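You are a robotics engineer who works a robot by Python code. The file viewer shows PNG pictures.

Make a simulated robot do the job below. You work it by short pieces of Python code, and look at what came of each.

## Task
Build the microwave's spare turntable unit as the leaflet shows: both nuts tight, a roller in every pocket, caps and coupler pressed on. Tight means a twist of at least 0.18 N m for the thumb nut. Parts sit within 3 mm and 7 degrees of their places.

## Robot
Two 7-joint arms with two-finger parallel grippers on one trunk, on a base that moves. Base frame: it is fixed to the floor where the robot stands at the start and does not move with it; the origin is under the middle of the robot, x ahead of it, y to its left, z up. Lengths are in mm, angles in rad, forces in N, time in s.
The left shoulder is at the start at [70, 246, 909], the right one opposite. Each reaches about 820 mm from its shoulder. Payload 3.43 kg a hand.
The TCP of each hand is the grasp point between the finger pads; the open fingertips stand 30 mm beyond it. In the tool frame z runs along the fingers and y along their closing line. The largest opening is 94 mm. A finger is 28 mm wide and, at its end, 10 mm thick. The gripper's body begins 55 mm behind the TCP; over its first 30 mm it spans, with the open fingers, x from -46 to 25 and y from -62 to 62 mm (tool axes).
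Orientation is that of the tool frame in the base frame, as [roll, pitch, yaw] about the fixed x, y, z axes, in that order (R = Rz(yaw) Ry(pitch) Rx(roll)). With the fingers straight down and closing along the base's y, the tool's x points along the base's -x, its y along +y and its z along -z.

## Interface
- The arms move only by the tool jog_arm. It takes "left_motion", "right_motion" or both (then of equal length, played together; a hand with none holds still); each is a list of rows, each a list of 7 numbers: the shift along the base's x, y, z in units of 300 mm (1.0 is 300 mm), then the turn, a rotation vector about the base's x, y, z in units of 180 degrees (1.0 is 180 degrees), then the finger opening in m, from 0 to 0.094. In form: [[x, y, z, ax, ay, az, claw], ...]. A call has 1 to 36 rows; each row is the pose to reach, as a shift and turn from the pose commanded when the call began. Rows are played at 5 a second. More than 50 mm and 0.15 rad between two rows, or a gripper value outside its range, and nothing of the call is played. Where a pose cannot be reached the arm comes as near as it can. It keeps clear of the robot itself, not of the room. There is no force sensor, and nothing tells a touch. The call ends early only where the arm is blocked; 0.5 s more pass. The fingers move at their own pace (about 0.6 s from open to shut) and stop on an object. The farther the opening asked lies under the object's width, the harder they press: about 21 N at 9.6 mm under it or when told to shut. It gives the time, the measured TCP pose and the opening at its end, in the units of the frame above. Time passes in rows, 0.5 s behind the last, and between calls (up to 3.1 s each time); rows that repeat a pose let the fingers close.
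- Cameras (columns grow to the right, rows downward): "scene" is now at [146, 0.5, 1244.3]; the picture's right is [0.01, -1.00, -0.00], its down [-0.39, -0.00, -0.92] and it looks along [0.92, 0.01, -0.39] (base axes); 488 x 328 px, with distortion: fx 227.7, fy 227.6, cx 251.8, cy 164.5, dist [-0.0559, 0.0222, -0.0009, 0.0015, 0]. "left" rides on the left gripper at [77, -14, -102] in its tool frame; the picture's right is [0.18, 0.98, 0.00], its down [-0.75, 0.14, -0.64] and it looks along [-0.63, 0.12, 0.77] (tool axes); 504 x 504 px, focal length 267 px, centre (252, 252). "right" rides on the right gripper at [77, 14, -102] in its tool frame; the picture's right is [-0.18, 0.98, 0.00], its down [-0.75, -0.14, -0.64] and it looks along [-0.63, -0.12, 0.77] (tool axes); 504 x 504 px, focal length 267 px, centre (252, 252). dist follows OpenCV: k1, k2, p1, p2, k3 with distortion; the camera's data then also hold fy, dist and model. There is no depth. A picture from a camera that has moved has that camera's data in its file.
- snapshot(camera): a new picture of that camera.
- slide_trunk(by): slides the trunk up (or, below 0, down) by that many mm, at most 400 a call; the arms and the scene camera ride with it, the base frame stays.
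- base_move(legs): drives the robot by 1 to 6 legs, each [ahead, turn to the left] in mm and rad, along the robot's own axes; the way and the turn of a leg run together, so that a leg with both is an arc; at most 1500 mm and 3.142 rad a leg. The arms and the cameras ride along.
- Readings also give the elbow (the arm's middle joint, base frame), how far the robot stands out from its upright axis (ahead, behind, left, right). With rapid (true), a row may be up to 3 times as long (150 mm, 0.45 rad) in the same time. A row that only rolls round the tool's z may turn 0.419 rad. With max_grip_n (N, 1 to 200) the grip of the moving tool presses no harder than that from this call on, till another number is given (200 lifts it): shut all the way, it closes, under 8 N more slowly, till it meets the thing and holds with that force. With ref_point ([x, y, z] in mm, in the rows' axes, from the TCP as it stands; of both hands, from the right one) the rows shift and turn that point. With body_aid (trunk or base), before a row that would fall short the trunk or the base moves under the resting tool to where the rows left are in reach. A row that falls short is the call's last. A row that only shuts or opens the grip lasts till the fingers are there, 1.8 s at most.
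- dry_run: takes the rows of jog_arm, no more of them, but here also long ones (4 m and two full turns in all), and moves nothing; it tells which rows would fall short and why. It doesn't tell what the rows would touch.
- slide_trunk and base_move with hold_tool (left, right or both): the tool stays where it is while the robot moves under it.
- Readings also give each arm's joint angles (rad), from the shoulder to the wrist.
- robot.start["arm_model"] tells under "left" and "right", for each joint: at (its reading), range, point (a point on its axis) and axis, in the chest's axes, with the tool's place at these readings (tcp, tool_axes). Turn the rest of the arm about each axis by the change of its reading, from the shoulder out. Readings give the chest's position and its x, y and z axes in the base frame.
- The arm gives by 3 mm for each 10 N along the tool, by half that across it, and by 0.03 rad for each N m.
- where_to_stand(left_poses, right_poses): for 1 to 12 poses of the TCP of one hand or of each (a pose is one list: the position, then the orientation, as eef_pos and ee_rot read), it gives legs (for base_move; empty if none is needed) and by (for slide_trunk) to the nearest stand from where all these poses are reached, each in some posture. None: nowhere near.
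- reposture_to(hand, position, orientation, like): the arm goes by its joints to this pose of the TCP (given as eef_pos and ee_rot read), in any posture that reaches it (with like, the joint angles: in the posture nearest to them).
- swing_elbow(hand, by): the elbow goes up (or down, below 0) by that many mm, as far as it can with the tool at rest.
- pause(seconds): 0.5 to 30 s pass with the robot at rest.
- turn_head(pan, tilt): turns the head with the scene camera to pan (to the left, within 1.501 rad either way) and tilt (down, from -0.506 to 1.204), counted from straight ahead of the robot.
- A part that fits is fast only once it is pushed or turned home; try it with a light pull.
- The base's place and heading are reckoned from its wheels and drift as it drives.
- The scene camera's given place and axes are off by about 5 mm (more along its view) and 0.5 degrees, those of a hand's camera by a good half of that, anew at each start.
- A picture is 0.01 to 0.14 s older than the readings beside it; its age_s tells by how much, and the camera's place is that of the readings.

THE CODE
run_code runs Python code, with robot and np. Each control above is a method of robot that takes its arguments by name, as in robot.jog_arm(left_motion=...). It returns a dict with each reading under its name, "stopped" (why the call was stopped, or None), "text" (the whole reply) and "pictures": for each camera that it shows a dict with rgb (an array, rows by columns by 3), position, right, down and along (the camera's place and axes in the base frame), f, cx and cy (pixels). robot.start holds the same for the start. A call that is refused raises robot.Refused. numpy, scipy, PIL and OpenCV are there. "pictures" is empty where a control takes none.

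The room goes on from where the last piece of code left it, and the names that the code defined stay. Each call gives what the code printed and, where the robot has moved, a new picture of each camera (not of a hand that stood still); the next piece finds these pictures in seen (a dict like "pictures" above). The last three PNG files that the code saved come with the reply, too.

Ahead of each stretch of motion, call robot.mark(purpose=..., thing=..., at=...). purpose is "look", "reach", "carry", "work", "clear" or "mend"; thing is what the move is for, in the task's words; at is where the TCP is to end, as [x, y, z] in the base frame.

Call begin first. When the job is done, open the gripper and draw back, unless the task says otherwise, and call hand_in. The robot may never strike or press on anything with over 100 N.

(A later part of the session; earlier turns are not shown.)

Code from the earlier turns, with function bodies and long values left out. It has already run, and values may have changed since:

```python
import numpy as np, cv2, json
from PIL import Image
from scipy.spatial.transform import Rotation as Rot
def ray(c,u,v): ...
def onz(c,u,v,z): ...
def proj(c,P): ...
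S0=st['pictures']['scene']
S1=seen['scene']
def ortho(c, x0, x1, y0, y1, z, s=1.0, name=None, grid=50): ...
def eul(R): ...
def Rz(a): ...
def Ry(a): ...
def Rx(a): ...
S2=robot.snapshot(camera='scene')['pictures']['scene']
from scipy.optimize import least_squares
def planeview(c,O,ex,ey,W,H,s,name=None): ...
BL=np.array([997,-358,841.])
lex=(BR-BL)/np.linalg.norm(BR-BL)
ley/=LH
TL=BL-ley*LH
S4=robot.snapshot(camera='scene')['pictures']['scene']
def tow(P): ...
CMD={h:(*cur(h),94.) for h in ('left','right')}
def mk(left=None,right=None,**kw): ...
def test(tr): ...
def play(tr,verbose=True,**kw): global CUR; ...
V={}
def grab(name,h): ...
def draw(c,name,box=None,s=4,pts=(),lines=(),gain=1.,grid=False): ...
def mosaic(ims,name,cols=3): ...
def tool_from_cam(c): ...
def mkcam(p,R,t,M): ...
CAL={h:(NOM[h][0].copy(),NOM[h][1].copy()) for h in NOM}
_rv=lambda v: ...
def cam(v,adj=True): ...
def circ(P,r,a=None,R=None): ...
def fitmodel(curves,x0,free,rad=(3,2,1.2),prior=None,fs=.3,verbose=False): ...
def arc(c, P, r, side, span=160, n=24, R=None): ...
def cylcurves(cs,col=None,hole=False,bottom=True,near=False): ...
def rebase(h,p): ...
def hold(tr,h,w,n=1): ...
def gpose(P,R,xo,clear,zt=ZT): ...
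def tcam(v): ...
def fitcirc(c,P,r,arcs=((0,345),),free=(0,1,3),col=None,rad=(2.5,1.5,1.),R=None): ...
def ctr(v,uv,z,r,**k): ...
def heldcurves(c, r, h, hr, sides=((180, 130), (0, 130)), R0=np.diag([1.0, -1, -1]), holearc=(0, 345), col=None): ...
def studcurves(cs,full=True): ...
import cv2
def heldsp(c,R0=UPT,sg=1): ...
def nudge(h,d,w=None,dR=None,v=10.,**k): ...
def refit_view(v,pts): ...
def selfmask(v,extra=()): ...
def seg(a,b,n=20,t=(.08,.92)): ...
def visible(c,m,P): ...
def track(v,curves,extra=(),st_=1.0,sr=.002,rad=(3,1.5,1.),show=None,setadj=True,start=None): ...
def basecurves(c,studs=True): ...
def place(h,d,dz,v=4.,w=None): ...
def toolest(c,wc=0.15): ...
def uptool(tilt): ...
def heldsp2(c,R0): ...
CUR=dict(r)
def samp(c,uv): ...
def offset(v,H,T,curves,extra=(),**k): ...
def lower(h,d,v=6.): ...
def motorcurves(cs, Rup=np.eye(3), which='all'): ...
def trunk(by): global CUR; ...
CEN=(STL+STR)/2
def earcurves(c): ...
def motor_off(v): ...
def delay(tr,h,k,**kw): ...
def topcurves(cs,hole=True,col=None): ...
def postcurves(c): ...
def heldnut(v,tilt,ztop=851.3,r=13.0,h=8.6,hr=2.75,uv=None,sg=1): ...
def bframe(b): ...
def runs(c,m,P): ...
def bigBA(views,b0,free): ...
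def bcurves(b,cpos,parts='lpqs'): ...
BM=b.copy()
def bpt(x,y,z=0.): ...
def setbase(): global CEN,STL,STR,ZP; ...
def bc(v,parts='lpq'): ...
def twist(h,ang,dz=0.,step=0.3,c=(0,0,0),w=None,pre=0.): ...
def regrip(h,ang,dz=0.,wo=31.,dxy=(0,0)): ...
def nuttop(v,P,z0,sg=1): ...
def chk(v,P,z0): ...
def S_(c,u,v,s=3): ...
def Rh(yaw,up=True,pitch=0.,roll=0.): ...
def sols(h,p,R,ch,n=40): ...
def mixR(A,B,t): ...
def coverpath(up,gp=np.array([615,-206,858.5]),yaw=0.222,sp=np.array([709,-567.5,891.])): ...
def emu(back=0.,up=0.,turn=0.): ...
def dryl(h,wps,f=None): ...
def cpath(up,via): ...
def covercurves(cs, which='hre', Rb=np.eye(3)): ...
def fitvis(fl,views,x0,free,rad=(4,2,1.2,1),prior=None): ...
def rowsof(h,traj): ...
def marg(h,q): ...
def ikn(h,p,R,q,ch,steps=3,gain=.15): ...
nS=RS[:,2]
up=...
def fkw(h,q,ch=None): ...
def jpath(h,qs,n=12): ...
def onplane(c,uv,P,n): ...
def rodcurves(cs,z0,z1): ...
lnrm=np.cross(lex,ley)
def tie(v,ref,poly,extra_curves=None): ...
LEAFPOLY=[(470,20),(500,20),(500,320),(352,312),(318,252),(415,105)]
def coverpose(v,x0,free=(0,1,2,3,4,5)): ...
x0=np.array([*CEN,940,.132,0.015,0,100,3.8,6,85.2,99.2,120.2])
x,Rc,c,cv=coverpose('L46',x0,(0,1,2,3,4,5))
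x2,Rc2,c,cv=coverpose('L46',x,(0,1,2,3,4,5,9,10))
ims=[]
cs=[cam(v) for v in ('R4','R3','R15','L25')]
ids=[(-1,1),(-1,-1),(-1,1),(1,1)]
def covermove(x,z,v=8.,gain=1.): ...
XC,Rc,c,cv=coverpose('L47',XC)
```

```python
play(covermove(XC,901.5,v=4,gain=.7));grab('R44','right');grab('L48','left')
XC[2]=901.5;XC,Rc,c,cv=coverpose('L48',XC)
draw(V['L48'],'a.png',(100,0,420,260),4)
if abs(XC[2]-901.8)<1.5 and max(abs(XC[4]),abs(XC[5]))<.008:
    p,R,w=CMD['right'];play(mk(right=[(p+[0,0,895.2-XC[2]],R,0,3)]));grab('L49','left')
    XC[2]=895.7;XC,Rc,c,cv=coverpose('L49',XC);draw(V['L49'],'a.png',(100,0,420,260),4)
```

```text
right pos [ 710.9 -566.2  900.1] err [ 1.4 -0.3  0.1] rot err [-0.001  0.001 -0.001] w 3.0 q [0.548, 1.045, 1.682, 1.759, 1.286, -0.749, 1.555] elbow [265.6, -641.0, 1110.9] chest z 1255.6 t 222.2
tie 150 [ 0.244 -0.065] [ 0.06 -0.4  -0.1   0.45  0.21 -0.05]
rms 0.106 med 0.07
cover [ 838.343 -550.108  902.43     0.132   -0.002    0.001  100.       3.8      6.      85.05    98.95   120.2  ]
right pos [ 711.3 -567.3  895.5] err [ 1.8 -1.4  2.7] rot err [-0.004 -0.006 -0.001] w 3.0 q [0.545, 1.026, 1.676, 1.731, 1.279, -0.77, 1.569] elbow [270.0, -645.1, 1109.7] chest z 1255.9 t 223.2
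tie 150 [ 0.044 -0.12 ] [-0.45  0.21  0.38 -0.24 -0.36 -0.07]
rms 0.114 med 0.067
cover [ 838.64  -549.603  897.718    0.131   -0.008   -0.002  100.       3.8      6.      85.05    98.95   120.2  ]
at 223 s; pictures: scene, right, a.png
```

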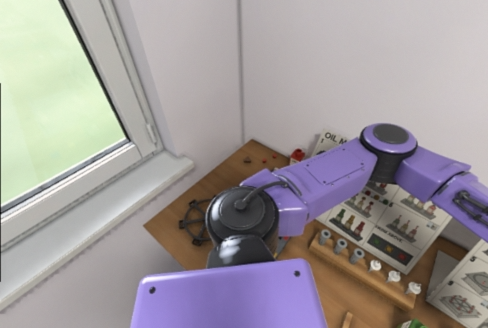

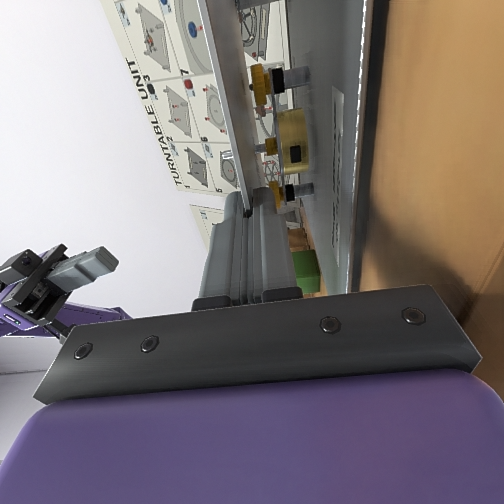

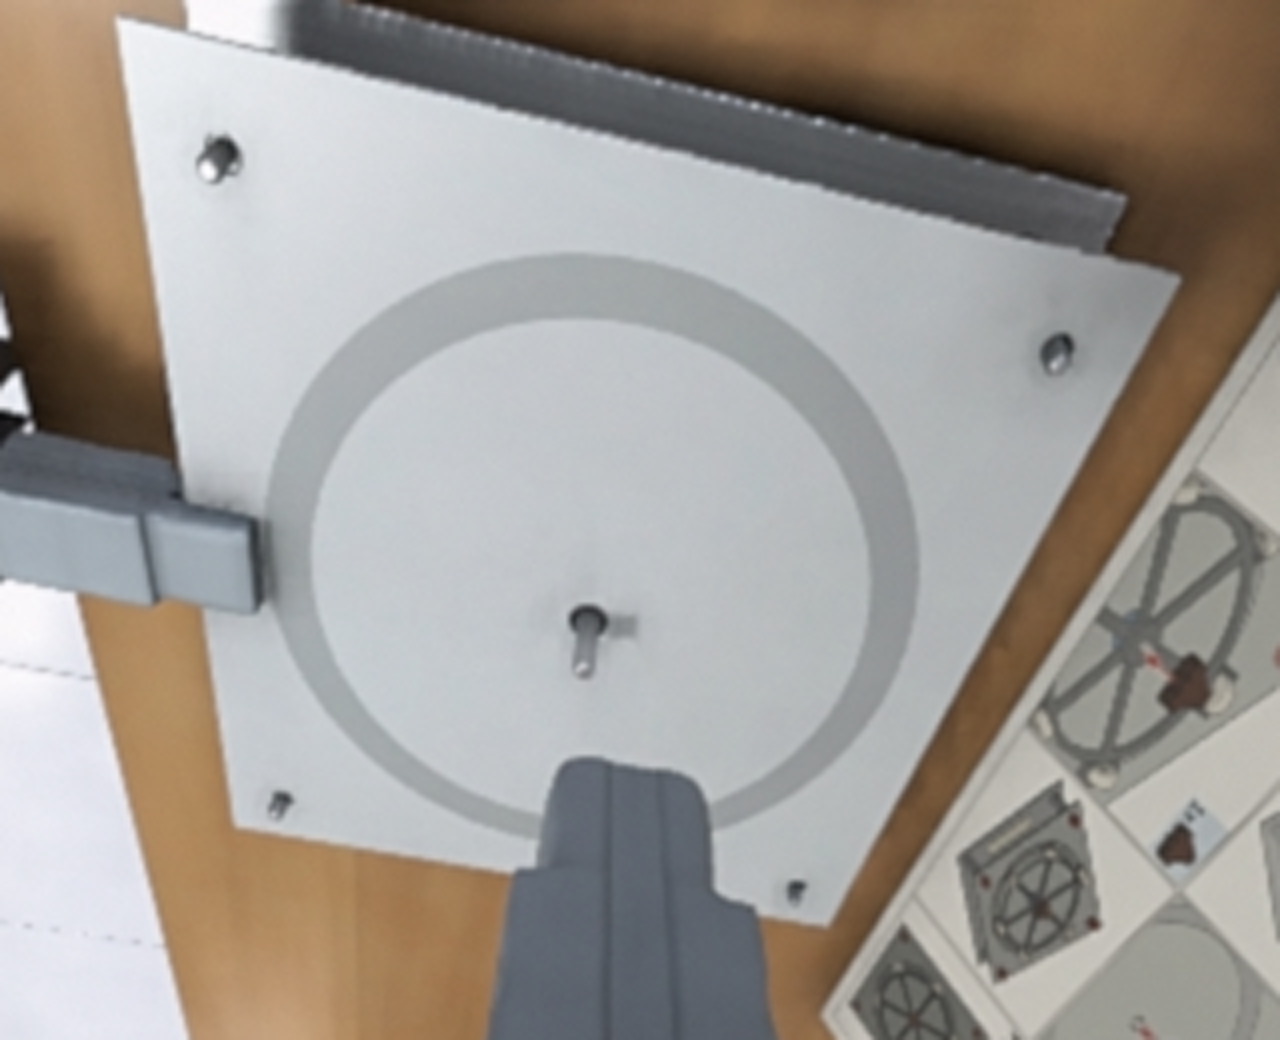

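```python
p,R,w=CMD['right']
robot.mark(purpose="clear",thing="cover",at=list(map(float,p-50*nS)))
tr={'right':[(p+[0,0,1],R,14),(p+[0,0,1.5],R,14)]};CM=CMD['right'];CMD['right']=tr['right'][-1];tr['right']+=mk(right=[(p+[0,0,1.5]-48*nS,R,16,18)])['right'];CMD['right']=CM
print(test(tr));play(tr);grab('L50','left');grab('R45','right')
XC[2]=896.5;XC,Rc,c,cv=coverpose('L50',XC);draw(V['L50'],'a.png',(100,0,420,260),4)
draw(V['R45'],'b.png',(180,0,380,300),4);
```

```text
(7, 'every row is in reach')
right pos [ 662.1 -571.9  894. ] err [ 0.2  0.3 -0.3] rot err [-0.     0.005 -0.002] w 16.1 q [0.501, 1.152, 1.644, 1.808, 1.272, -0.853, 1.607] elbow [241.5, -643.6, 1130.5] chest z 1255.8 t 226.3
tie 150 [ 0.188 -0.074] [-0.2  -0.16  0.06  0.16 -0.07 -0.09]
rms 0.105 med 0.061
cover [ 838.697 -549.693  896.839    0.13    -0.      -0.003  100.       3.8      6.      85.05    98.95   120.2  ]
at 226 s; pictures: scene, right, a.png, b.png
```

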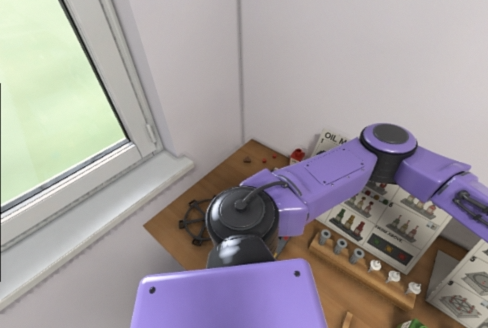

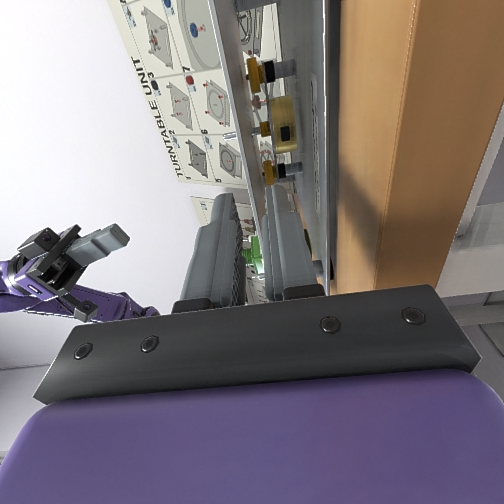

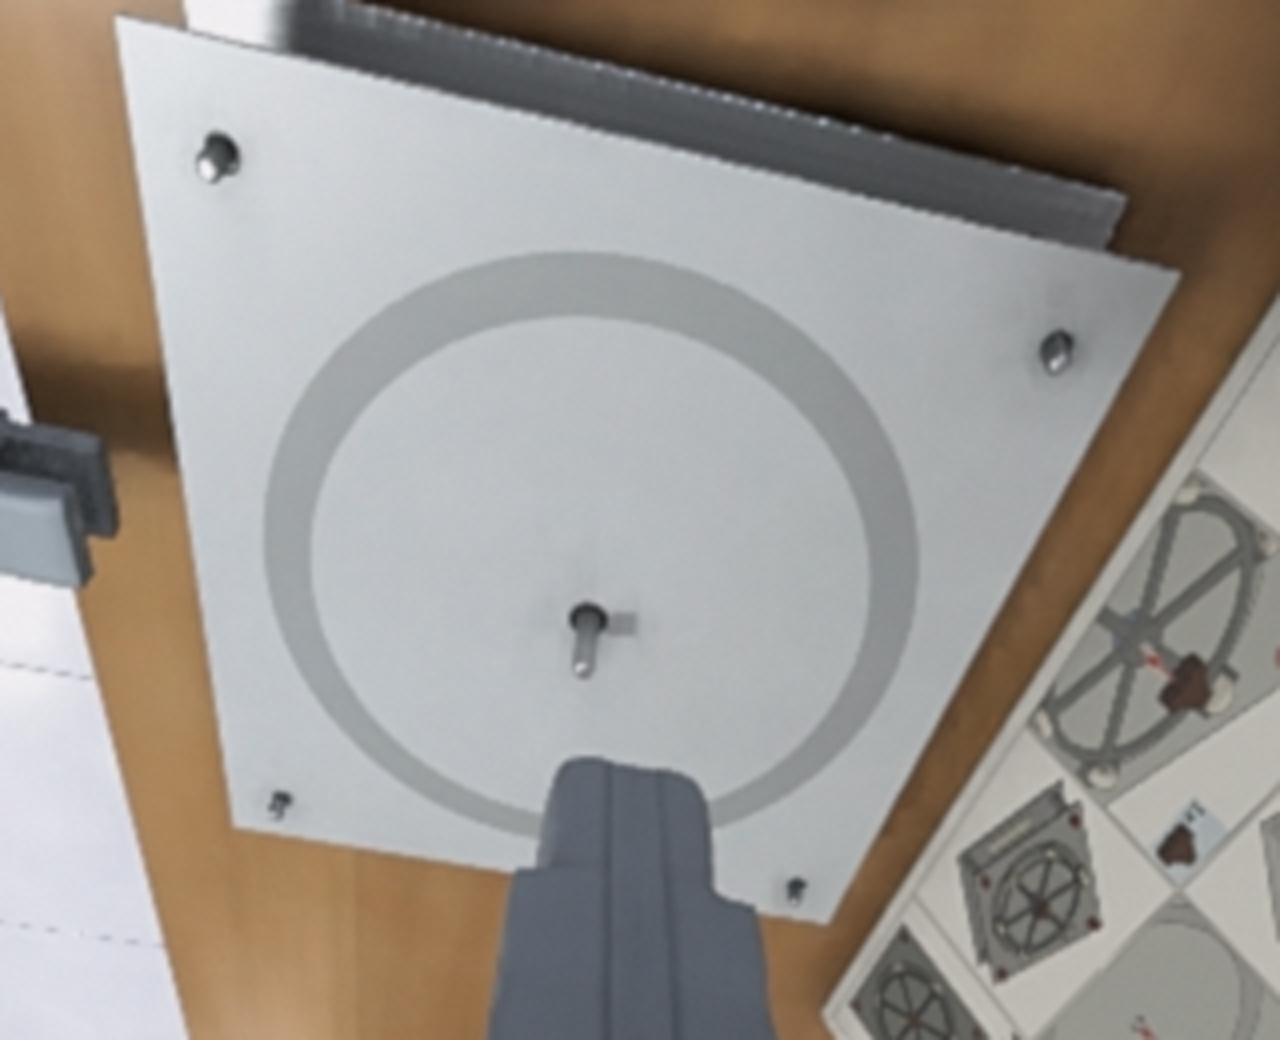

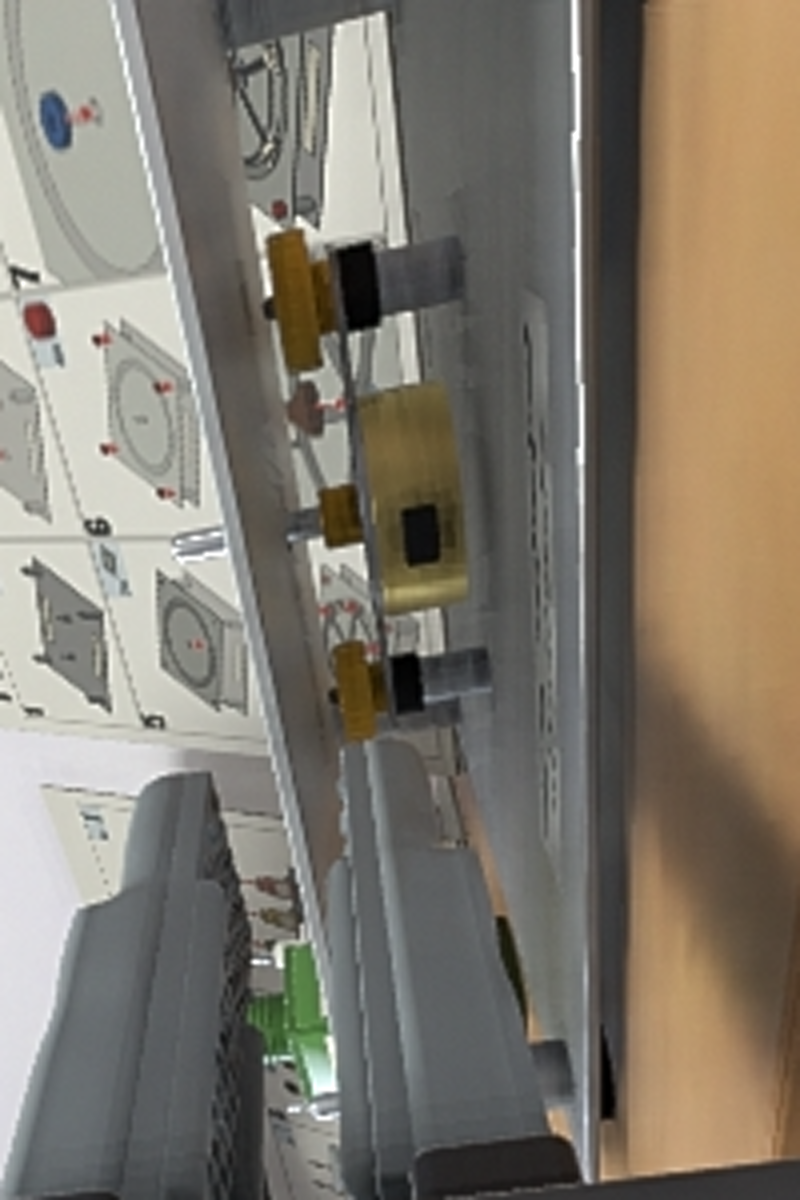

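```python
V['S0']=dict(S0,hand='scene');V['S1']=dict(S1,hand='scene');V['S2']=dict(S2,hand='scene');V['S4']=dict(S4,hand='scene');grab('S6','scene')
found=[]
for v in V:
    c=cam(v);im=c['rgb'].astype(float);m=((im[...,0]>1.9*im[...,1])&(im[...,0]>1.9*im[...,2])&(im[...,0]>70)&(np.abs(im[...,1]-im[...,2])<0.45*im[...,1]+8)).astype(np.uint8)
    n,lab,stt,cen=cv2.connectedComponentsWithStats(m)
    for i in range(1,n):
        o,d_=ray(c,*cen[i])
        if d_[2]>-.1: continue
        P=onz(c,*cen[i],848);dist=np.linalg.norm(P-o);sz=np.sqrt(stt[i,4])*((P-o)@c['along'])/c['f'];uw=tow(P)
        if 7<sz<30 and 0<uw[0]<630 and -2400<uw[1]<0: found.append((P[0],P[1],sz,v))
cl=[]
for x,y,s,v in found:
    for k in cl:
        if np.hypot(k[0]-x,k[1]-y)<30:k[2].append((v,round(s)));break
    else: cl.append([x,y,[(v,round(s))]])
for k in cl:print(round(k[0]),round(k[1]),k[2][:6])
up(V['S6'],'a.png',s=3)
mosaic([ortho(cam(v),500,1250,-1250,500,840,0.85,grid=0) for v in ('S3','S0')],'b.png',1)
```

```text
902 194 [('L2', 16), ('S5', 15), ('L6', 17), ('L17', 14), ('L24', 17), ('S0', 14)]
1061 344 [('L2', 17), ('L3', 18), ('S5', 15), ('L4', 18), ('L5', 18), ('L17', 15)]
1116 332 [('L2', 17), ('L3', 17), ('S5', 15), ('L4', 16), ('L5', 17), ('L6', 11)]
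1090 -203 [('R3', 17)]
1057 -91 [('L1', 15)]
1055 -247 [('L1', 14), ('S3', 13), ('S5', 15), ('S4', 15), ('S6', 10)]
1183 18 [('L1', 10)]
1208 -618 [('L1', 8)]
1086 -104 [('S3', 11), ('S5', 9), ('S4', 7)]
1094 91 [('S3', 8)]
866 45 [('S3', 24), ('S5', 20), ('S0', 12), ('S1', 15), ('S6', 9)]
1135 211 [('S5', 9), ('L22', 20)]
1036 -1 [('L24', 7), ('L24', 13)]
807 -1263 [('L25', 19), ('L26', 21), ('L27', 25), ('L28', 28)]
871 -1078 [('L44', 28), ('L45', 28), ('L46', 28), ('L47', 28), ('L48', 28), ('L49', 29)]
1120 243 [('S0', 17)]
1141 -273 [('S1', 9)]
Traceback (most recent call last):
  File "code102", line 18, in <module>
    up(V['S6'],'a.png',s=3)
    ~~^^^^^^^^^^^^^^^^^^^^^
TypeError: 'bool' object is not callable
at 226 s; pictures: none, as the robot has not moved
```

```python
def big(p,name,box=None,s=3):
    im=p['rgb']
    if box: im=im[box[1]:box[3],box[0]:box[2]]
    Image.fromarray(cv2.resize(im,None,fx=s,fy=s,interpolation=cv2.INTER_CUBIC)).save(name)
big(V['S6'],'a.png',(120,100,488,328),s=4)
mosaic([ortho(cam(v),500,1250,-1250,500,840,0.85,grid=0) for v in ('S3','S0')],'b.png',1)
mosaic([draw(V[v],None,(0,0,504,330),1.5) for v in ('L6','L24','L17','L22')],'c.png',2)
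```

```text
at 226 s; pictures: a.png, b.png, c.png
```

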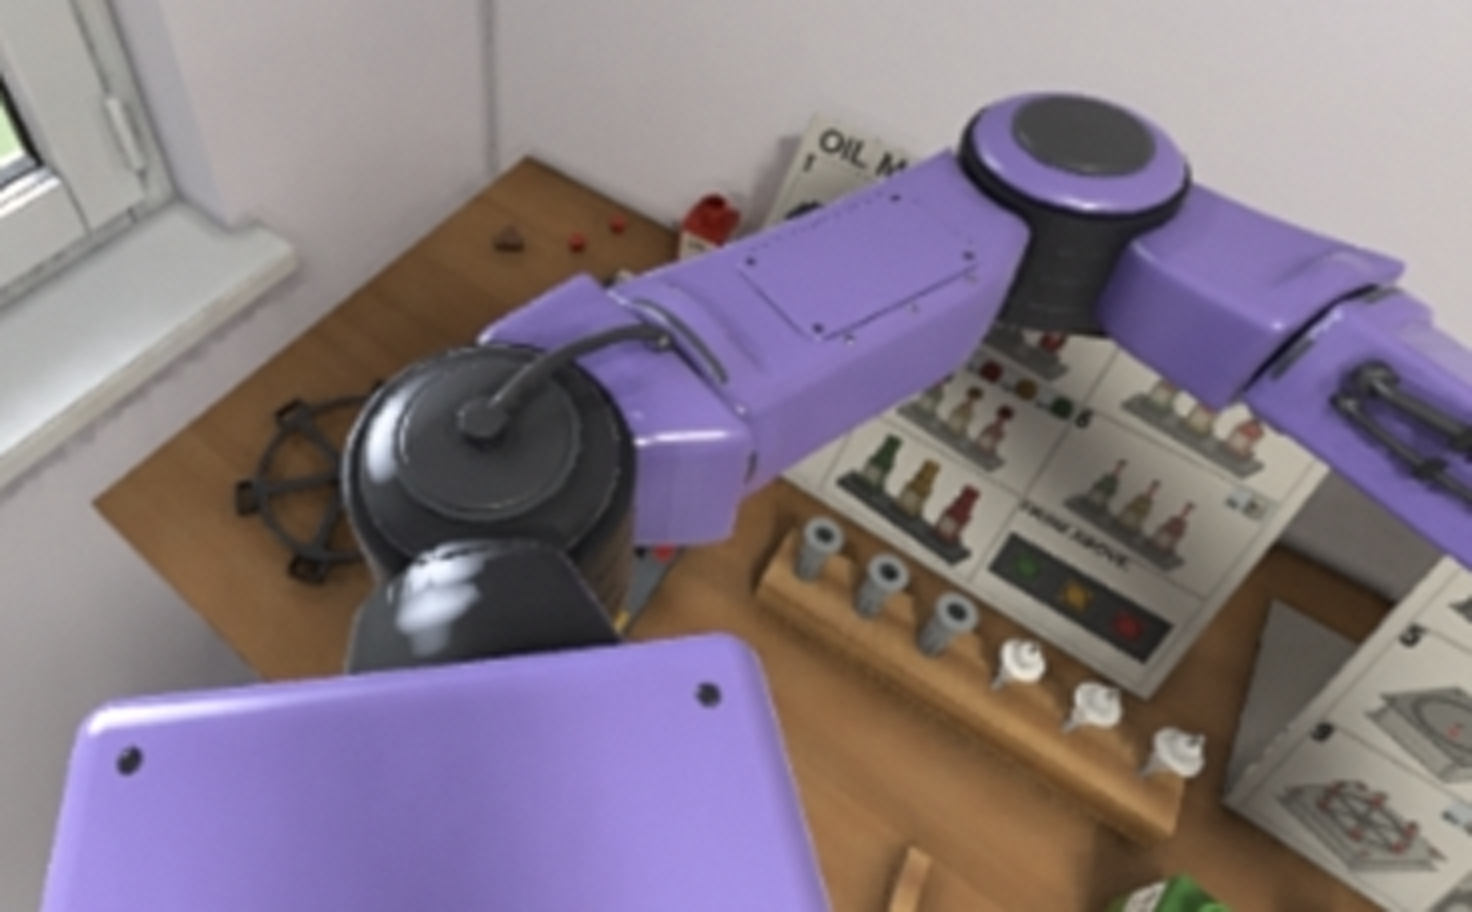

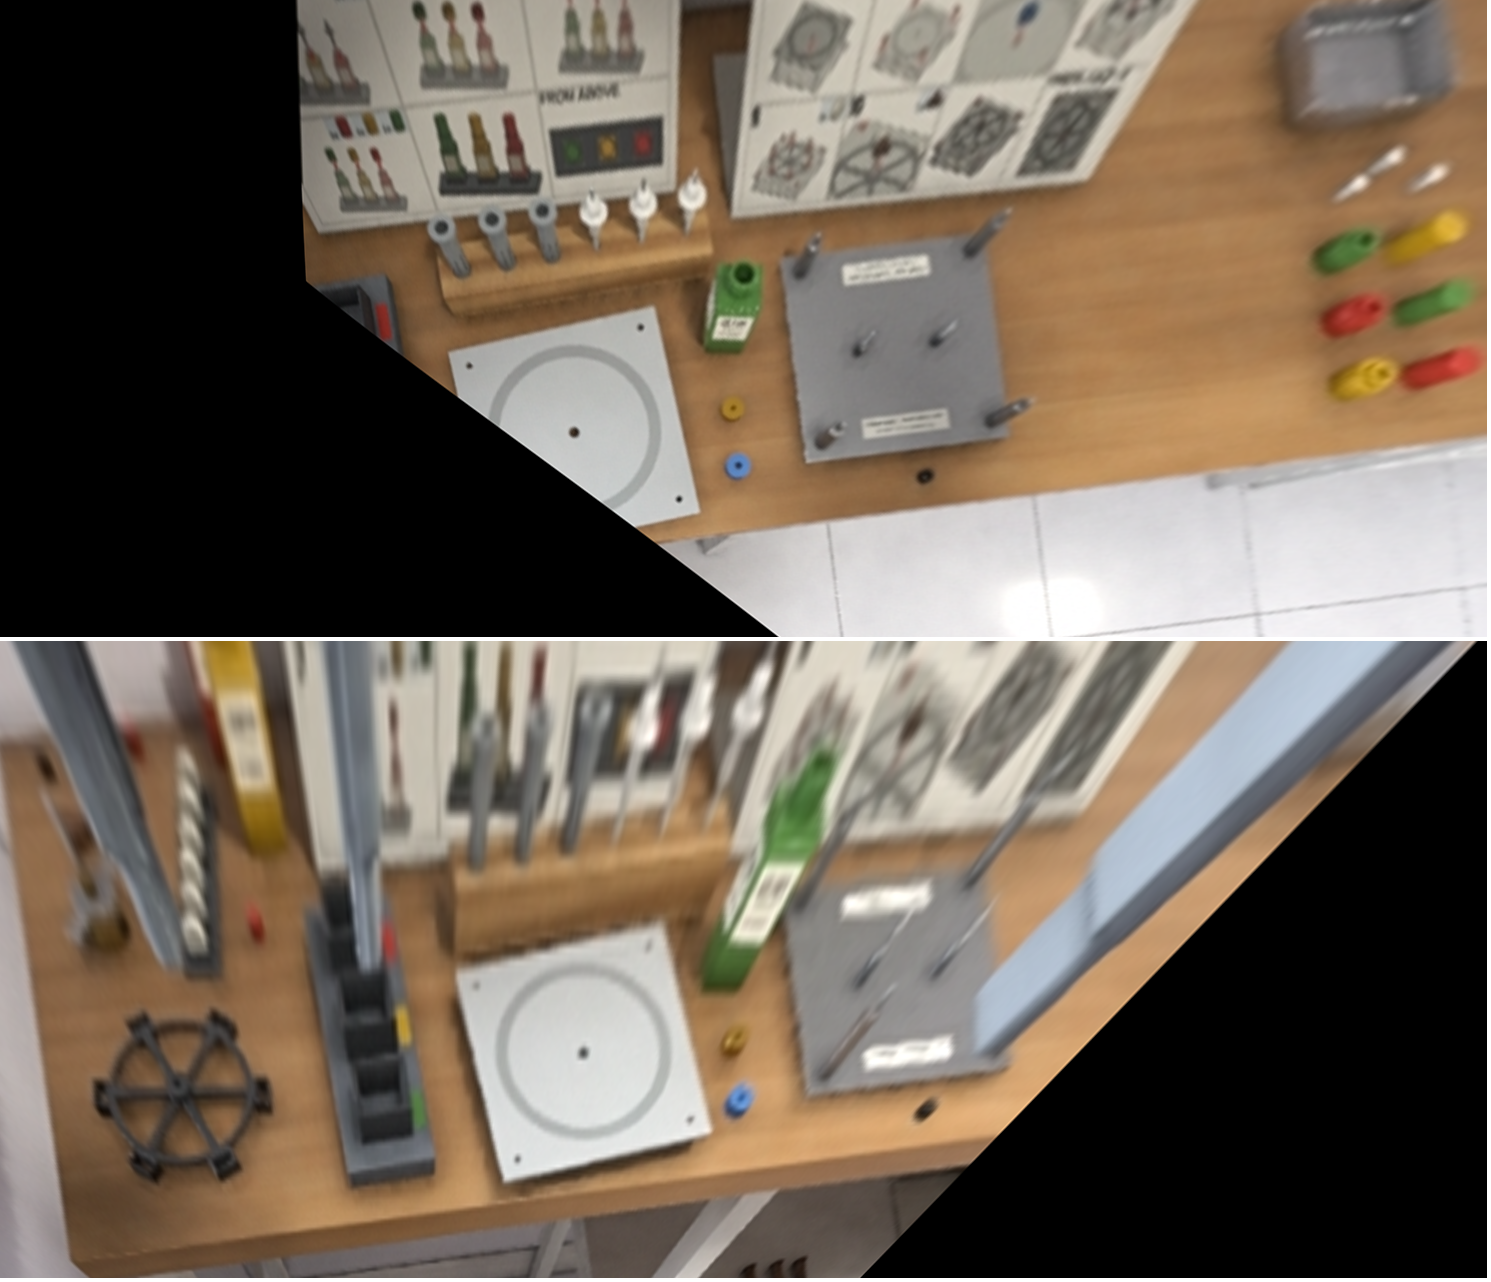

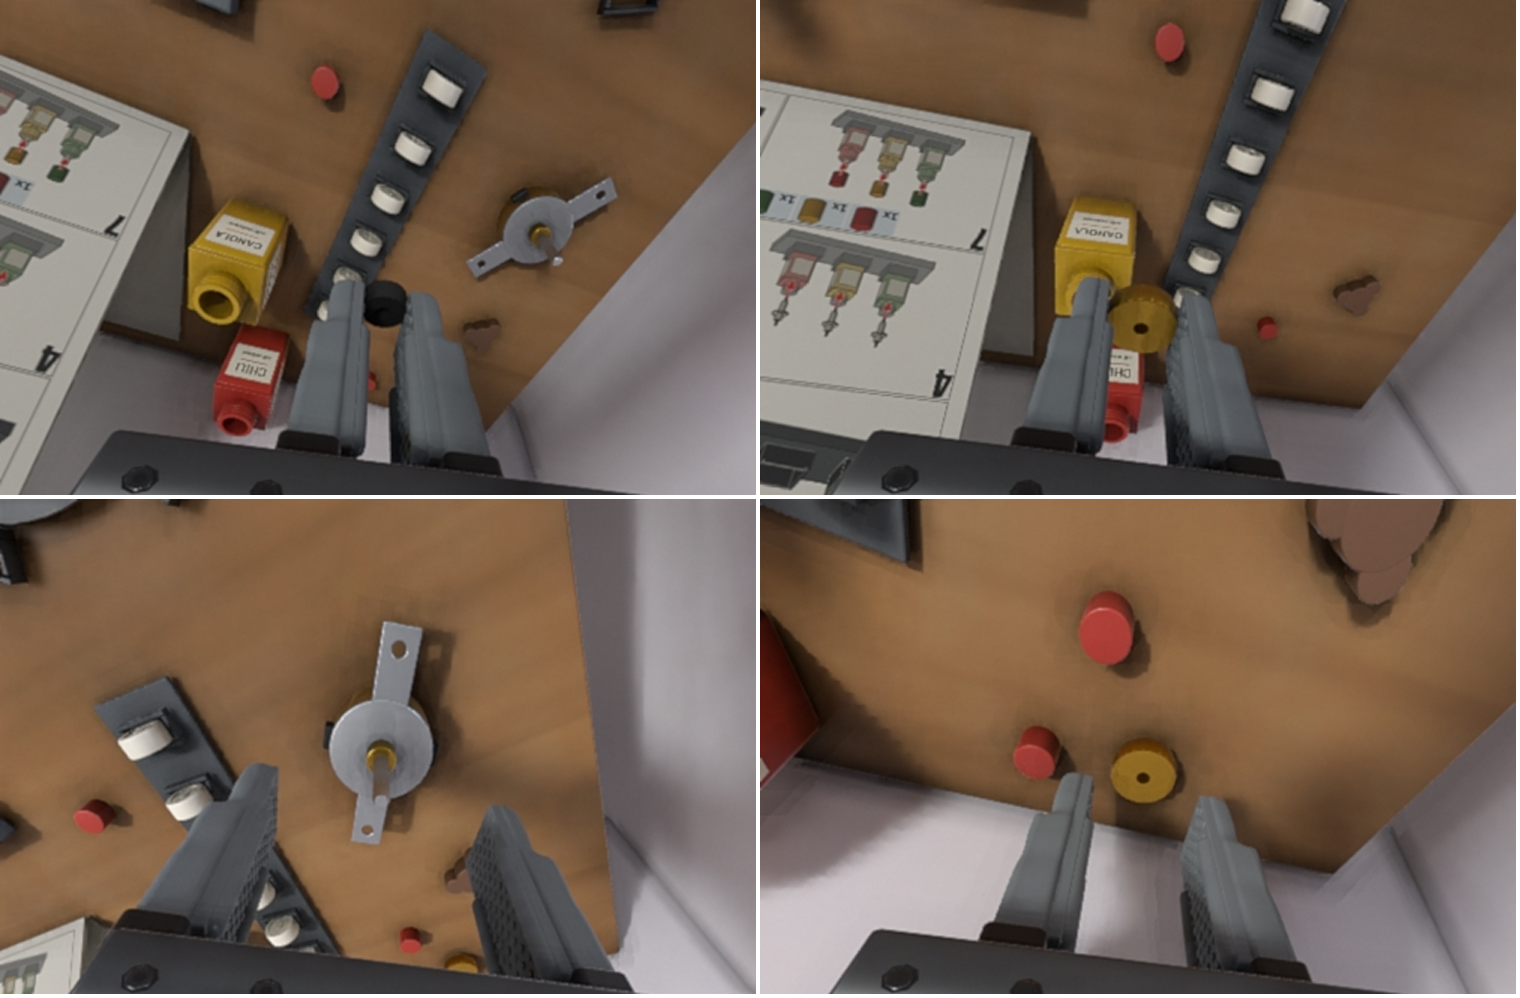

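```python
c=cam('R37',False);x,y,h=CUR['robot x, y, heading'];Cb=np.array([x,y,0]);Rb=Rz(h)
L=[proj(c,circ([x,y,z],272)[:]) for z in (100,)]
for a,b_ in ((0,0),(50,0),(50,-50),(0,-80),(-100,-80)): L.append(proj(c,seg(Cb+Rb@[a,b_,200],Cb+Rb@[a,b_,840],10,(0,1))))
draw(V['R37'],'a.png',(290,130,440,300),7,grid=True,gain=2.2,lines=L[1:])
ims=[]
for v in ('R45','R42','L46','R19','R25'):
    ims.append(planeview(cam(v),TL+205*lex+190*ley,lex,ley,215,110,3.5))
mosaic(ims,'b.png',2)
```

```text
at 226 s; pictures: a.png, b.png
```

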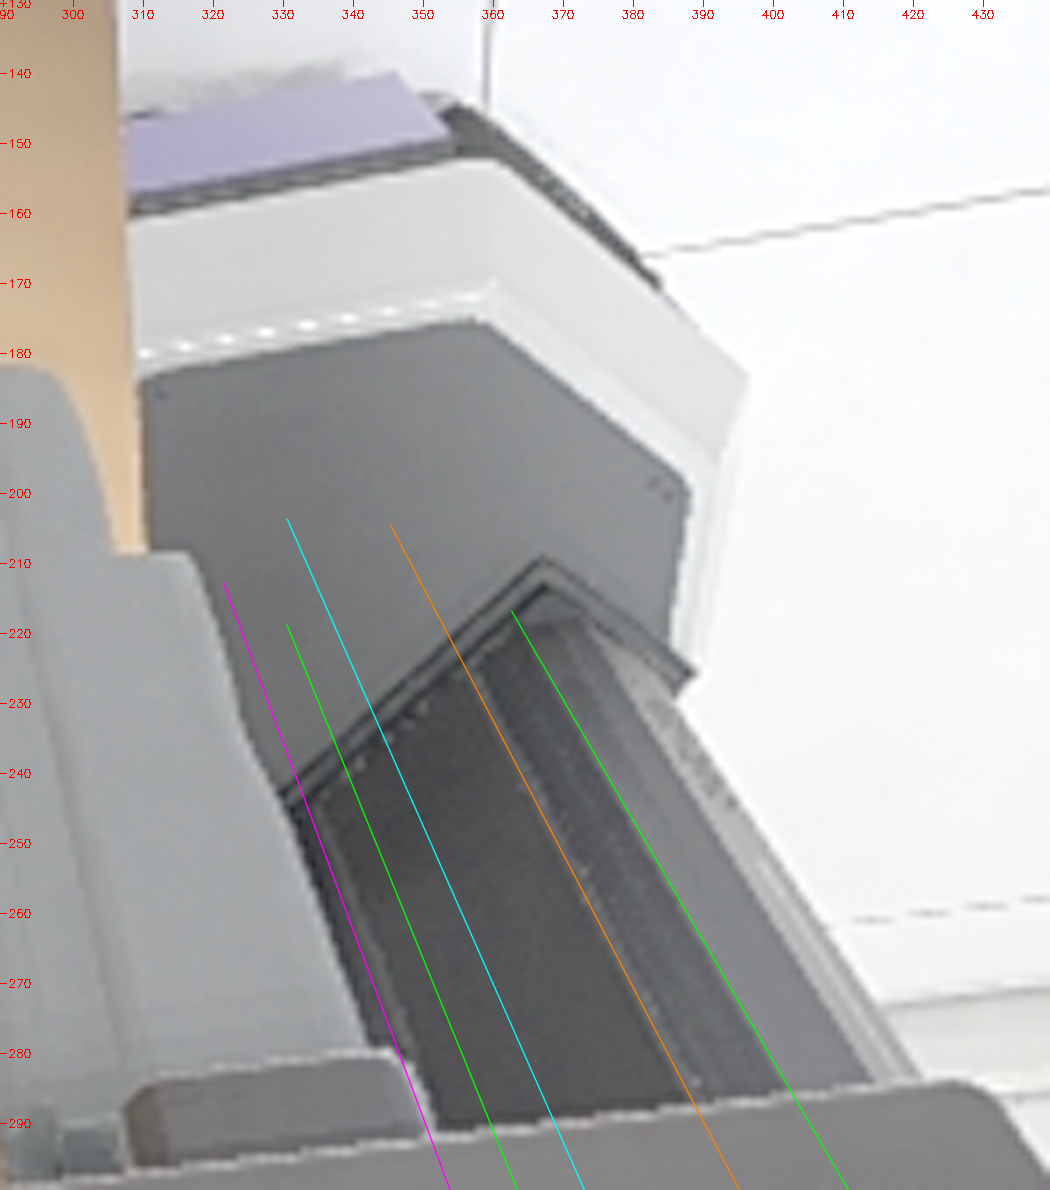

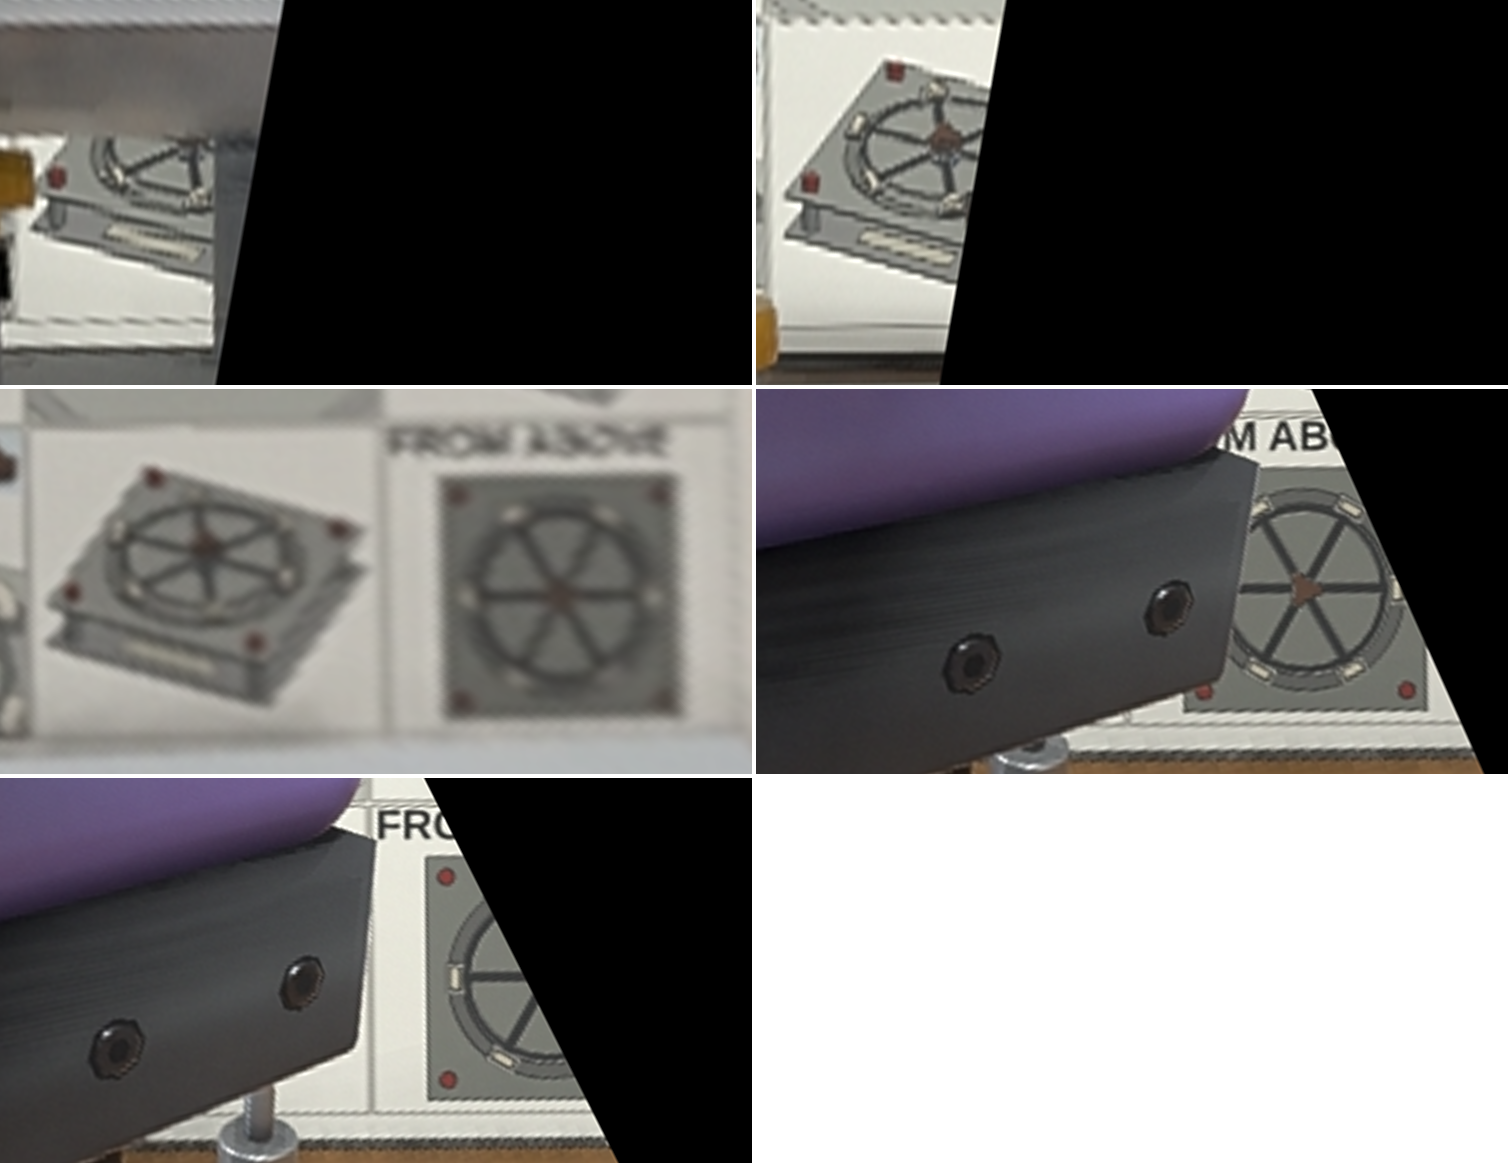

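```python
import inspect
grab('S7','scene');grab('L51','left');grab('R46','right')
big(V['S7'],'a.png',s=3);big(V['L51'],'b.png',s=2);big(V['R46'],'c.png',s=2)
print(list(V.keys()))
```

```text
['L2', 'R2', 'L3', 'R3', 'L1', 'R1', 'S3', 'S5', 'R4', 'R5', 'L4', 'R6', 'L5', 'R7', 'R8', 'R9', 'R10', 'L6', 'L7', 'L8', 'R11', 'L9', 'L10', 'L11', 'L12', 'L13', 'L14', 'L15', 'L16', 'L17', 'L18', 'L19', 'R12', 'L20', 'L21', 'L22', 'R13', 'L23', 'R14', 'R15', 'L24', 'R16', 'R17', 'R18', 'R19', 'R20', 'R21', 'R22', 'R23', 'R24', 'R25', 'R26', 'R27', 'R28', 'R29', 'R30', 'R31', 'R32', 'R33', 'R34', 'R35', 'R36', 'L25', 'R37', 'L26', 'L27', 'L28', 'L29', 'L30', 'L31', 'L32', 'L33', 'L34', 'L35', 'L36', 'L37', 'L38', 'L39', 'L40', 'L41', 'L42', 'L43', 'L44', 'R38', 'R39', 'R40', 'R41', 'L45', 'R42', 'L46', 'R43', 'L47', 'R44', 'L48', 'L49', 'L50', 'R45', 'S0', 'S1', 'S2', 'S4', 'S6', 'S7', 'L51', 'R46']
at 226 s; pictures: a.png, b.png, c.png
```

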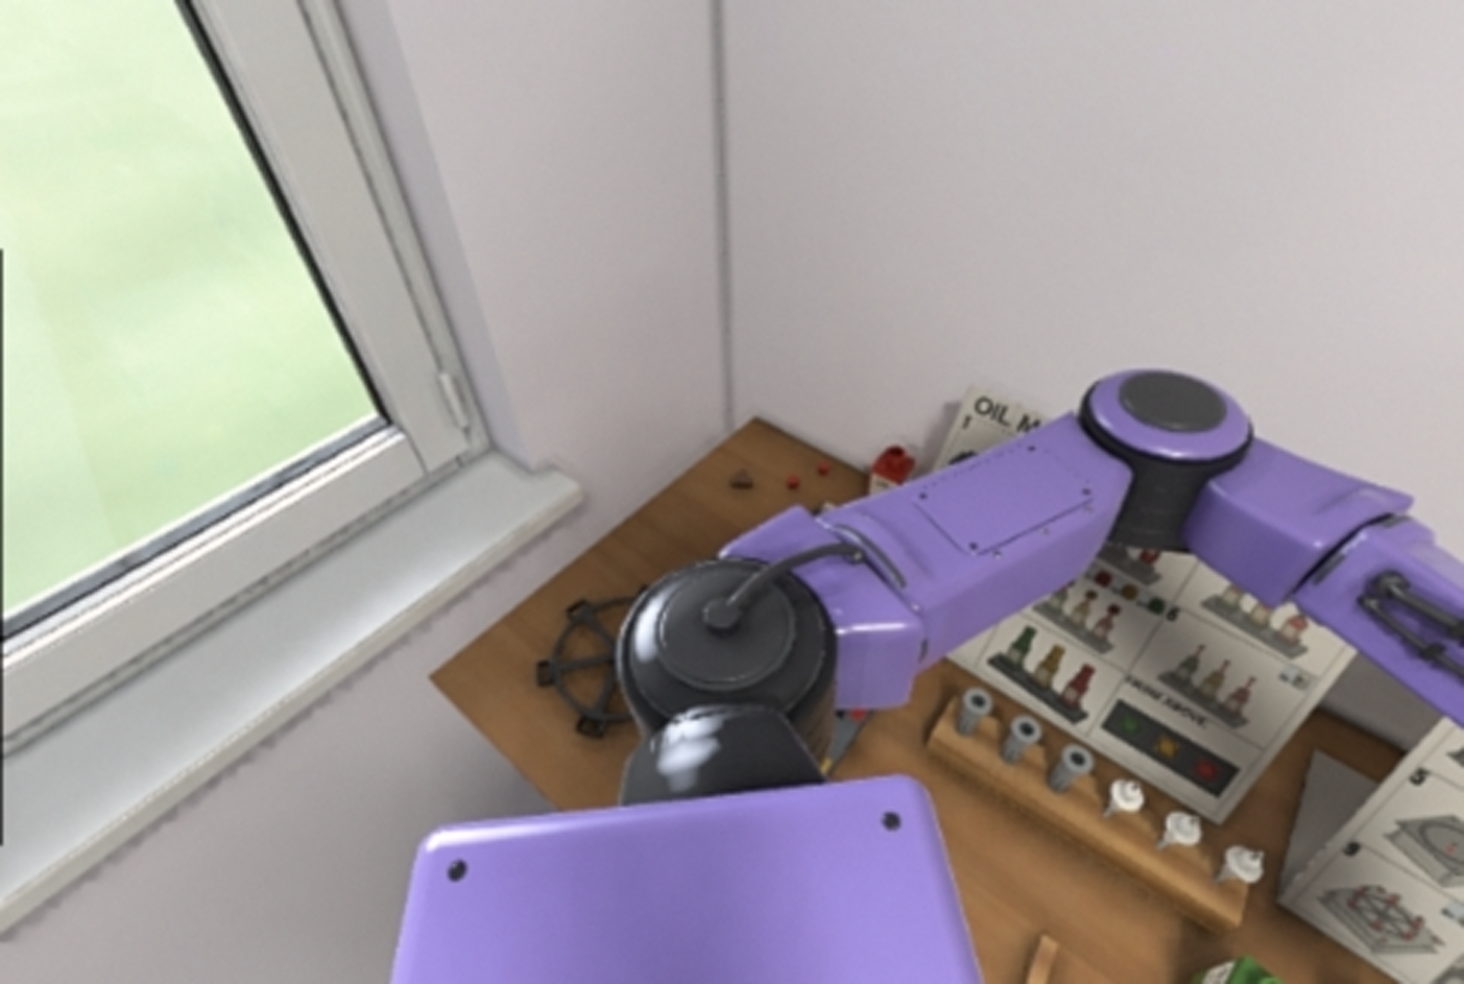

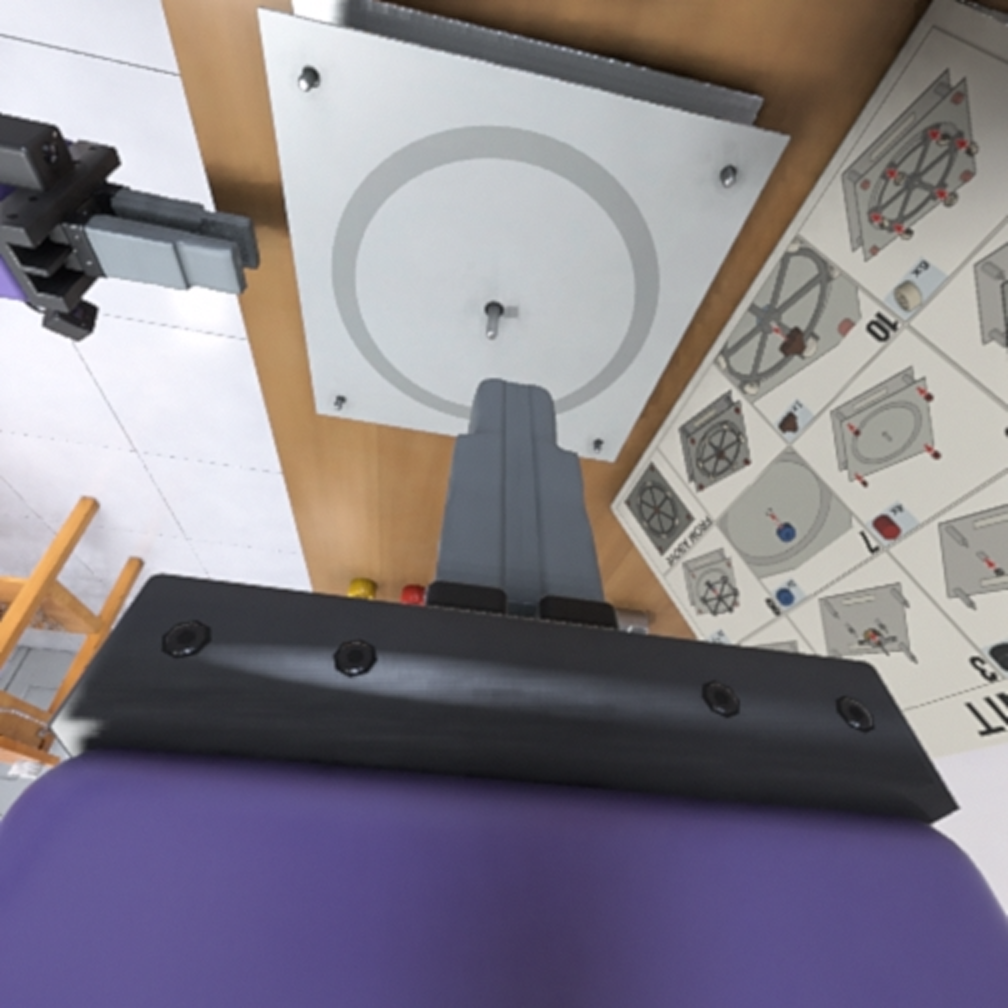

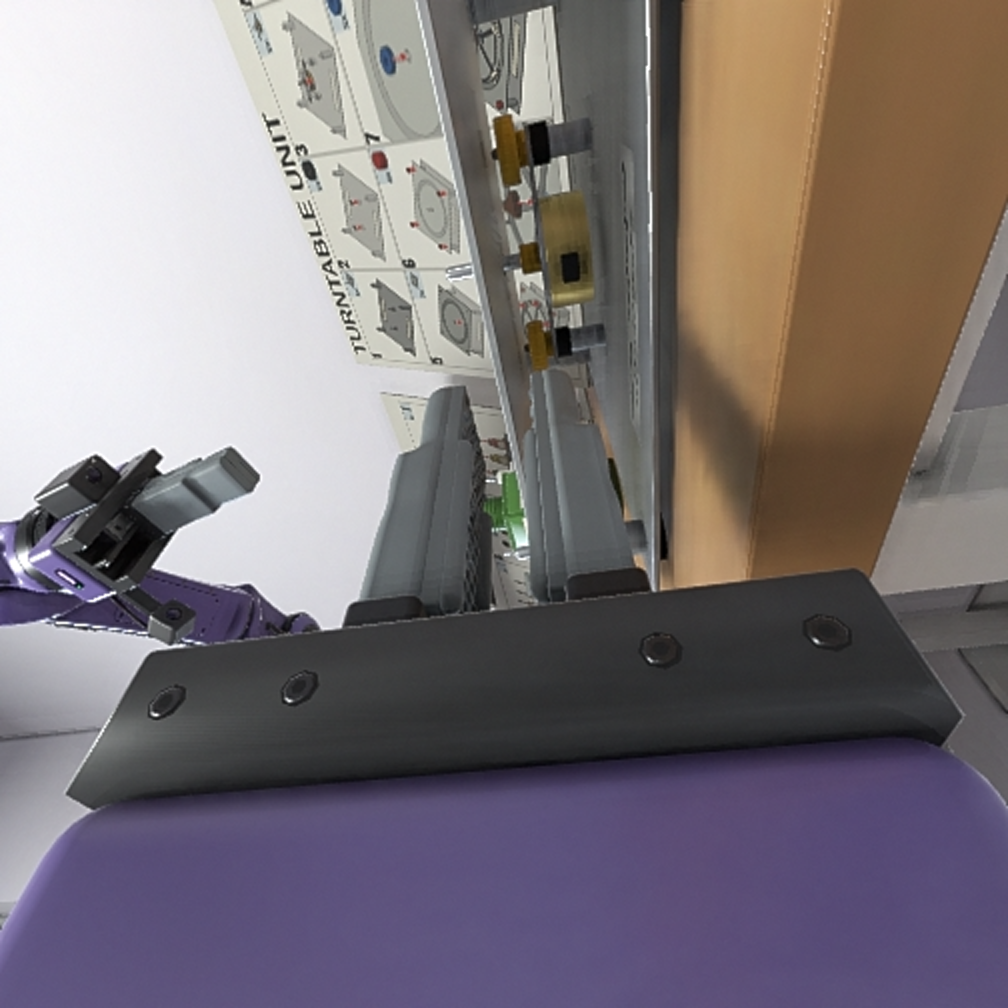

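```python
ims=[draw(V[k],None,None,2) for k in ['S0','S1','S2','S3']]
mosaic(ims,'a.png',2)
ims=[draw(V[k],None,None,2) for k in ['S4','S5','S6','S7']]
mosaic(ims,'b.png',2)
```

```text
at 226 s; pictures: a.png, b.png
```

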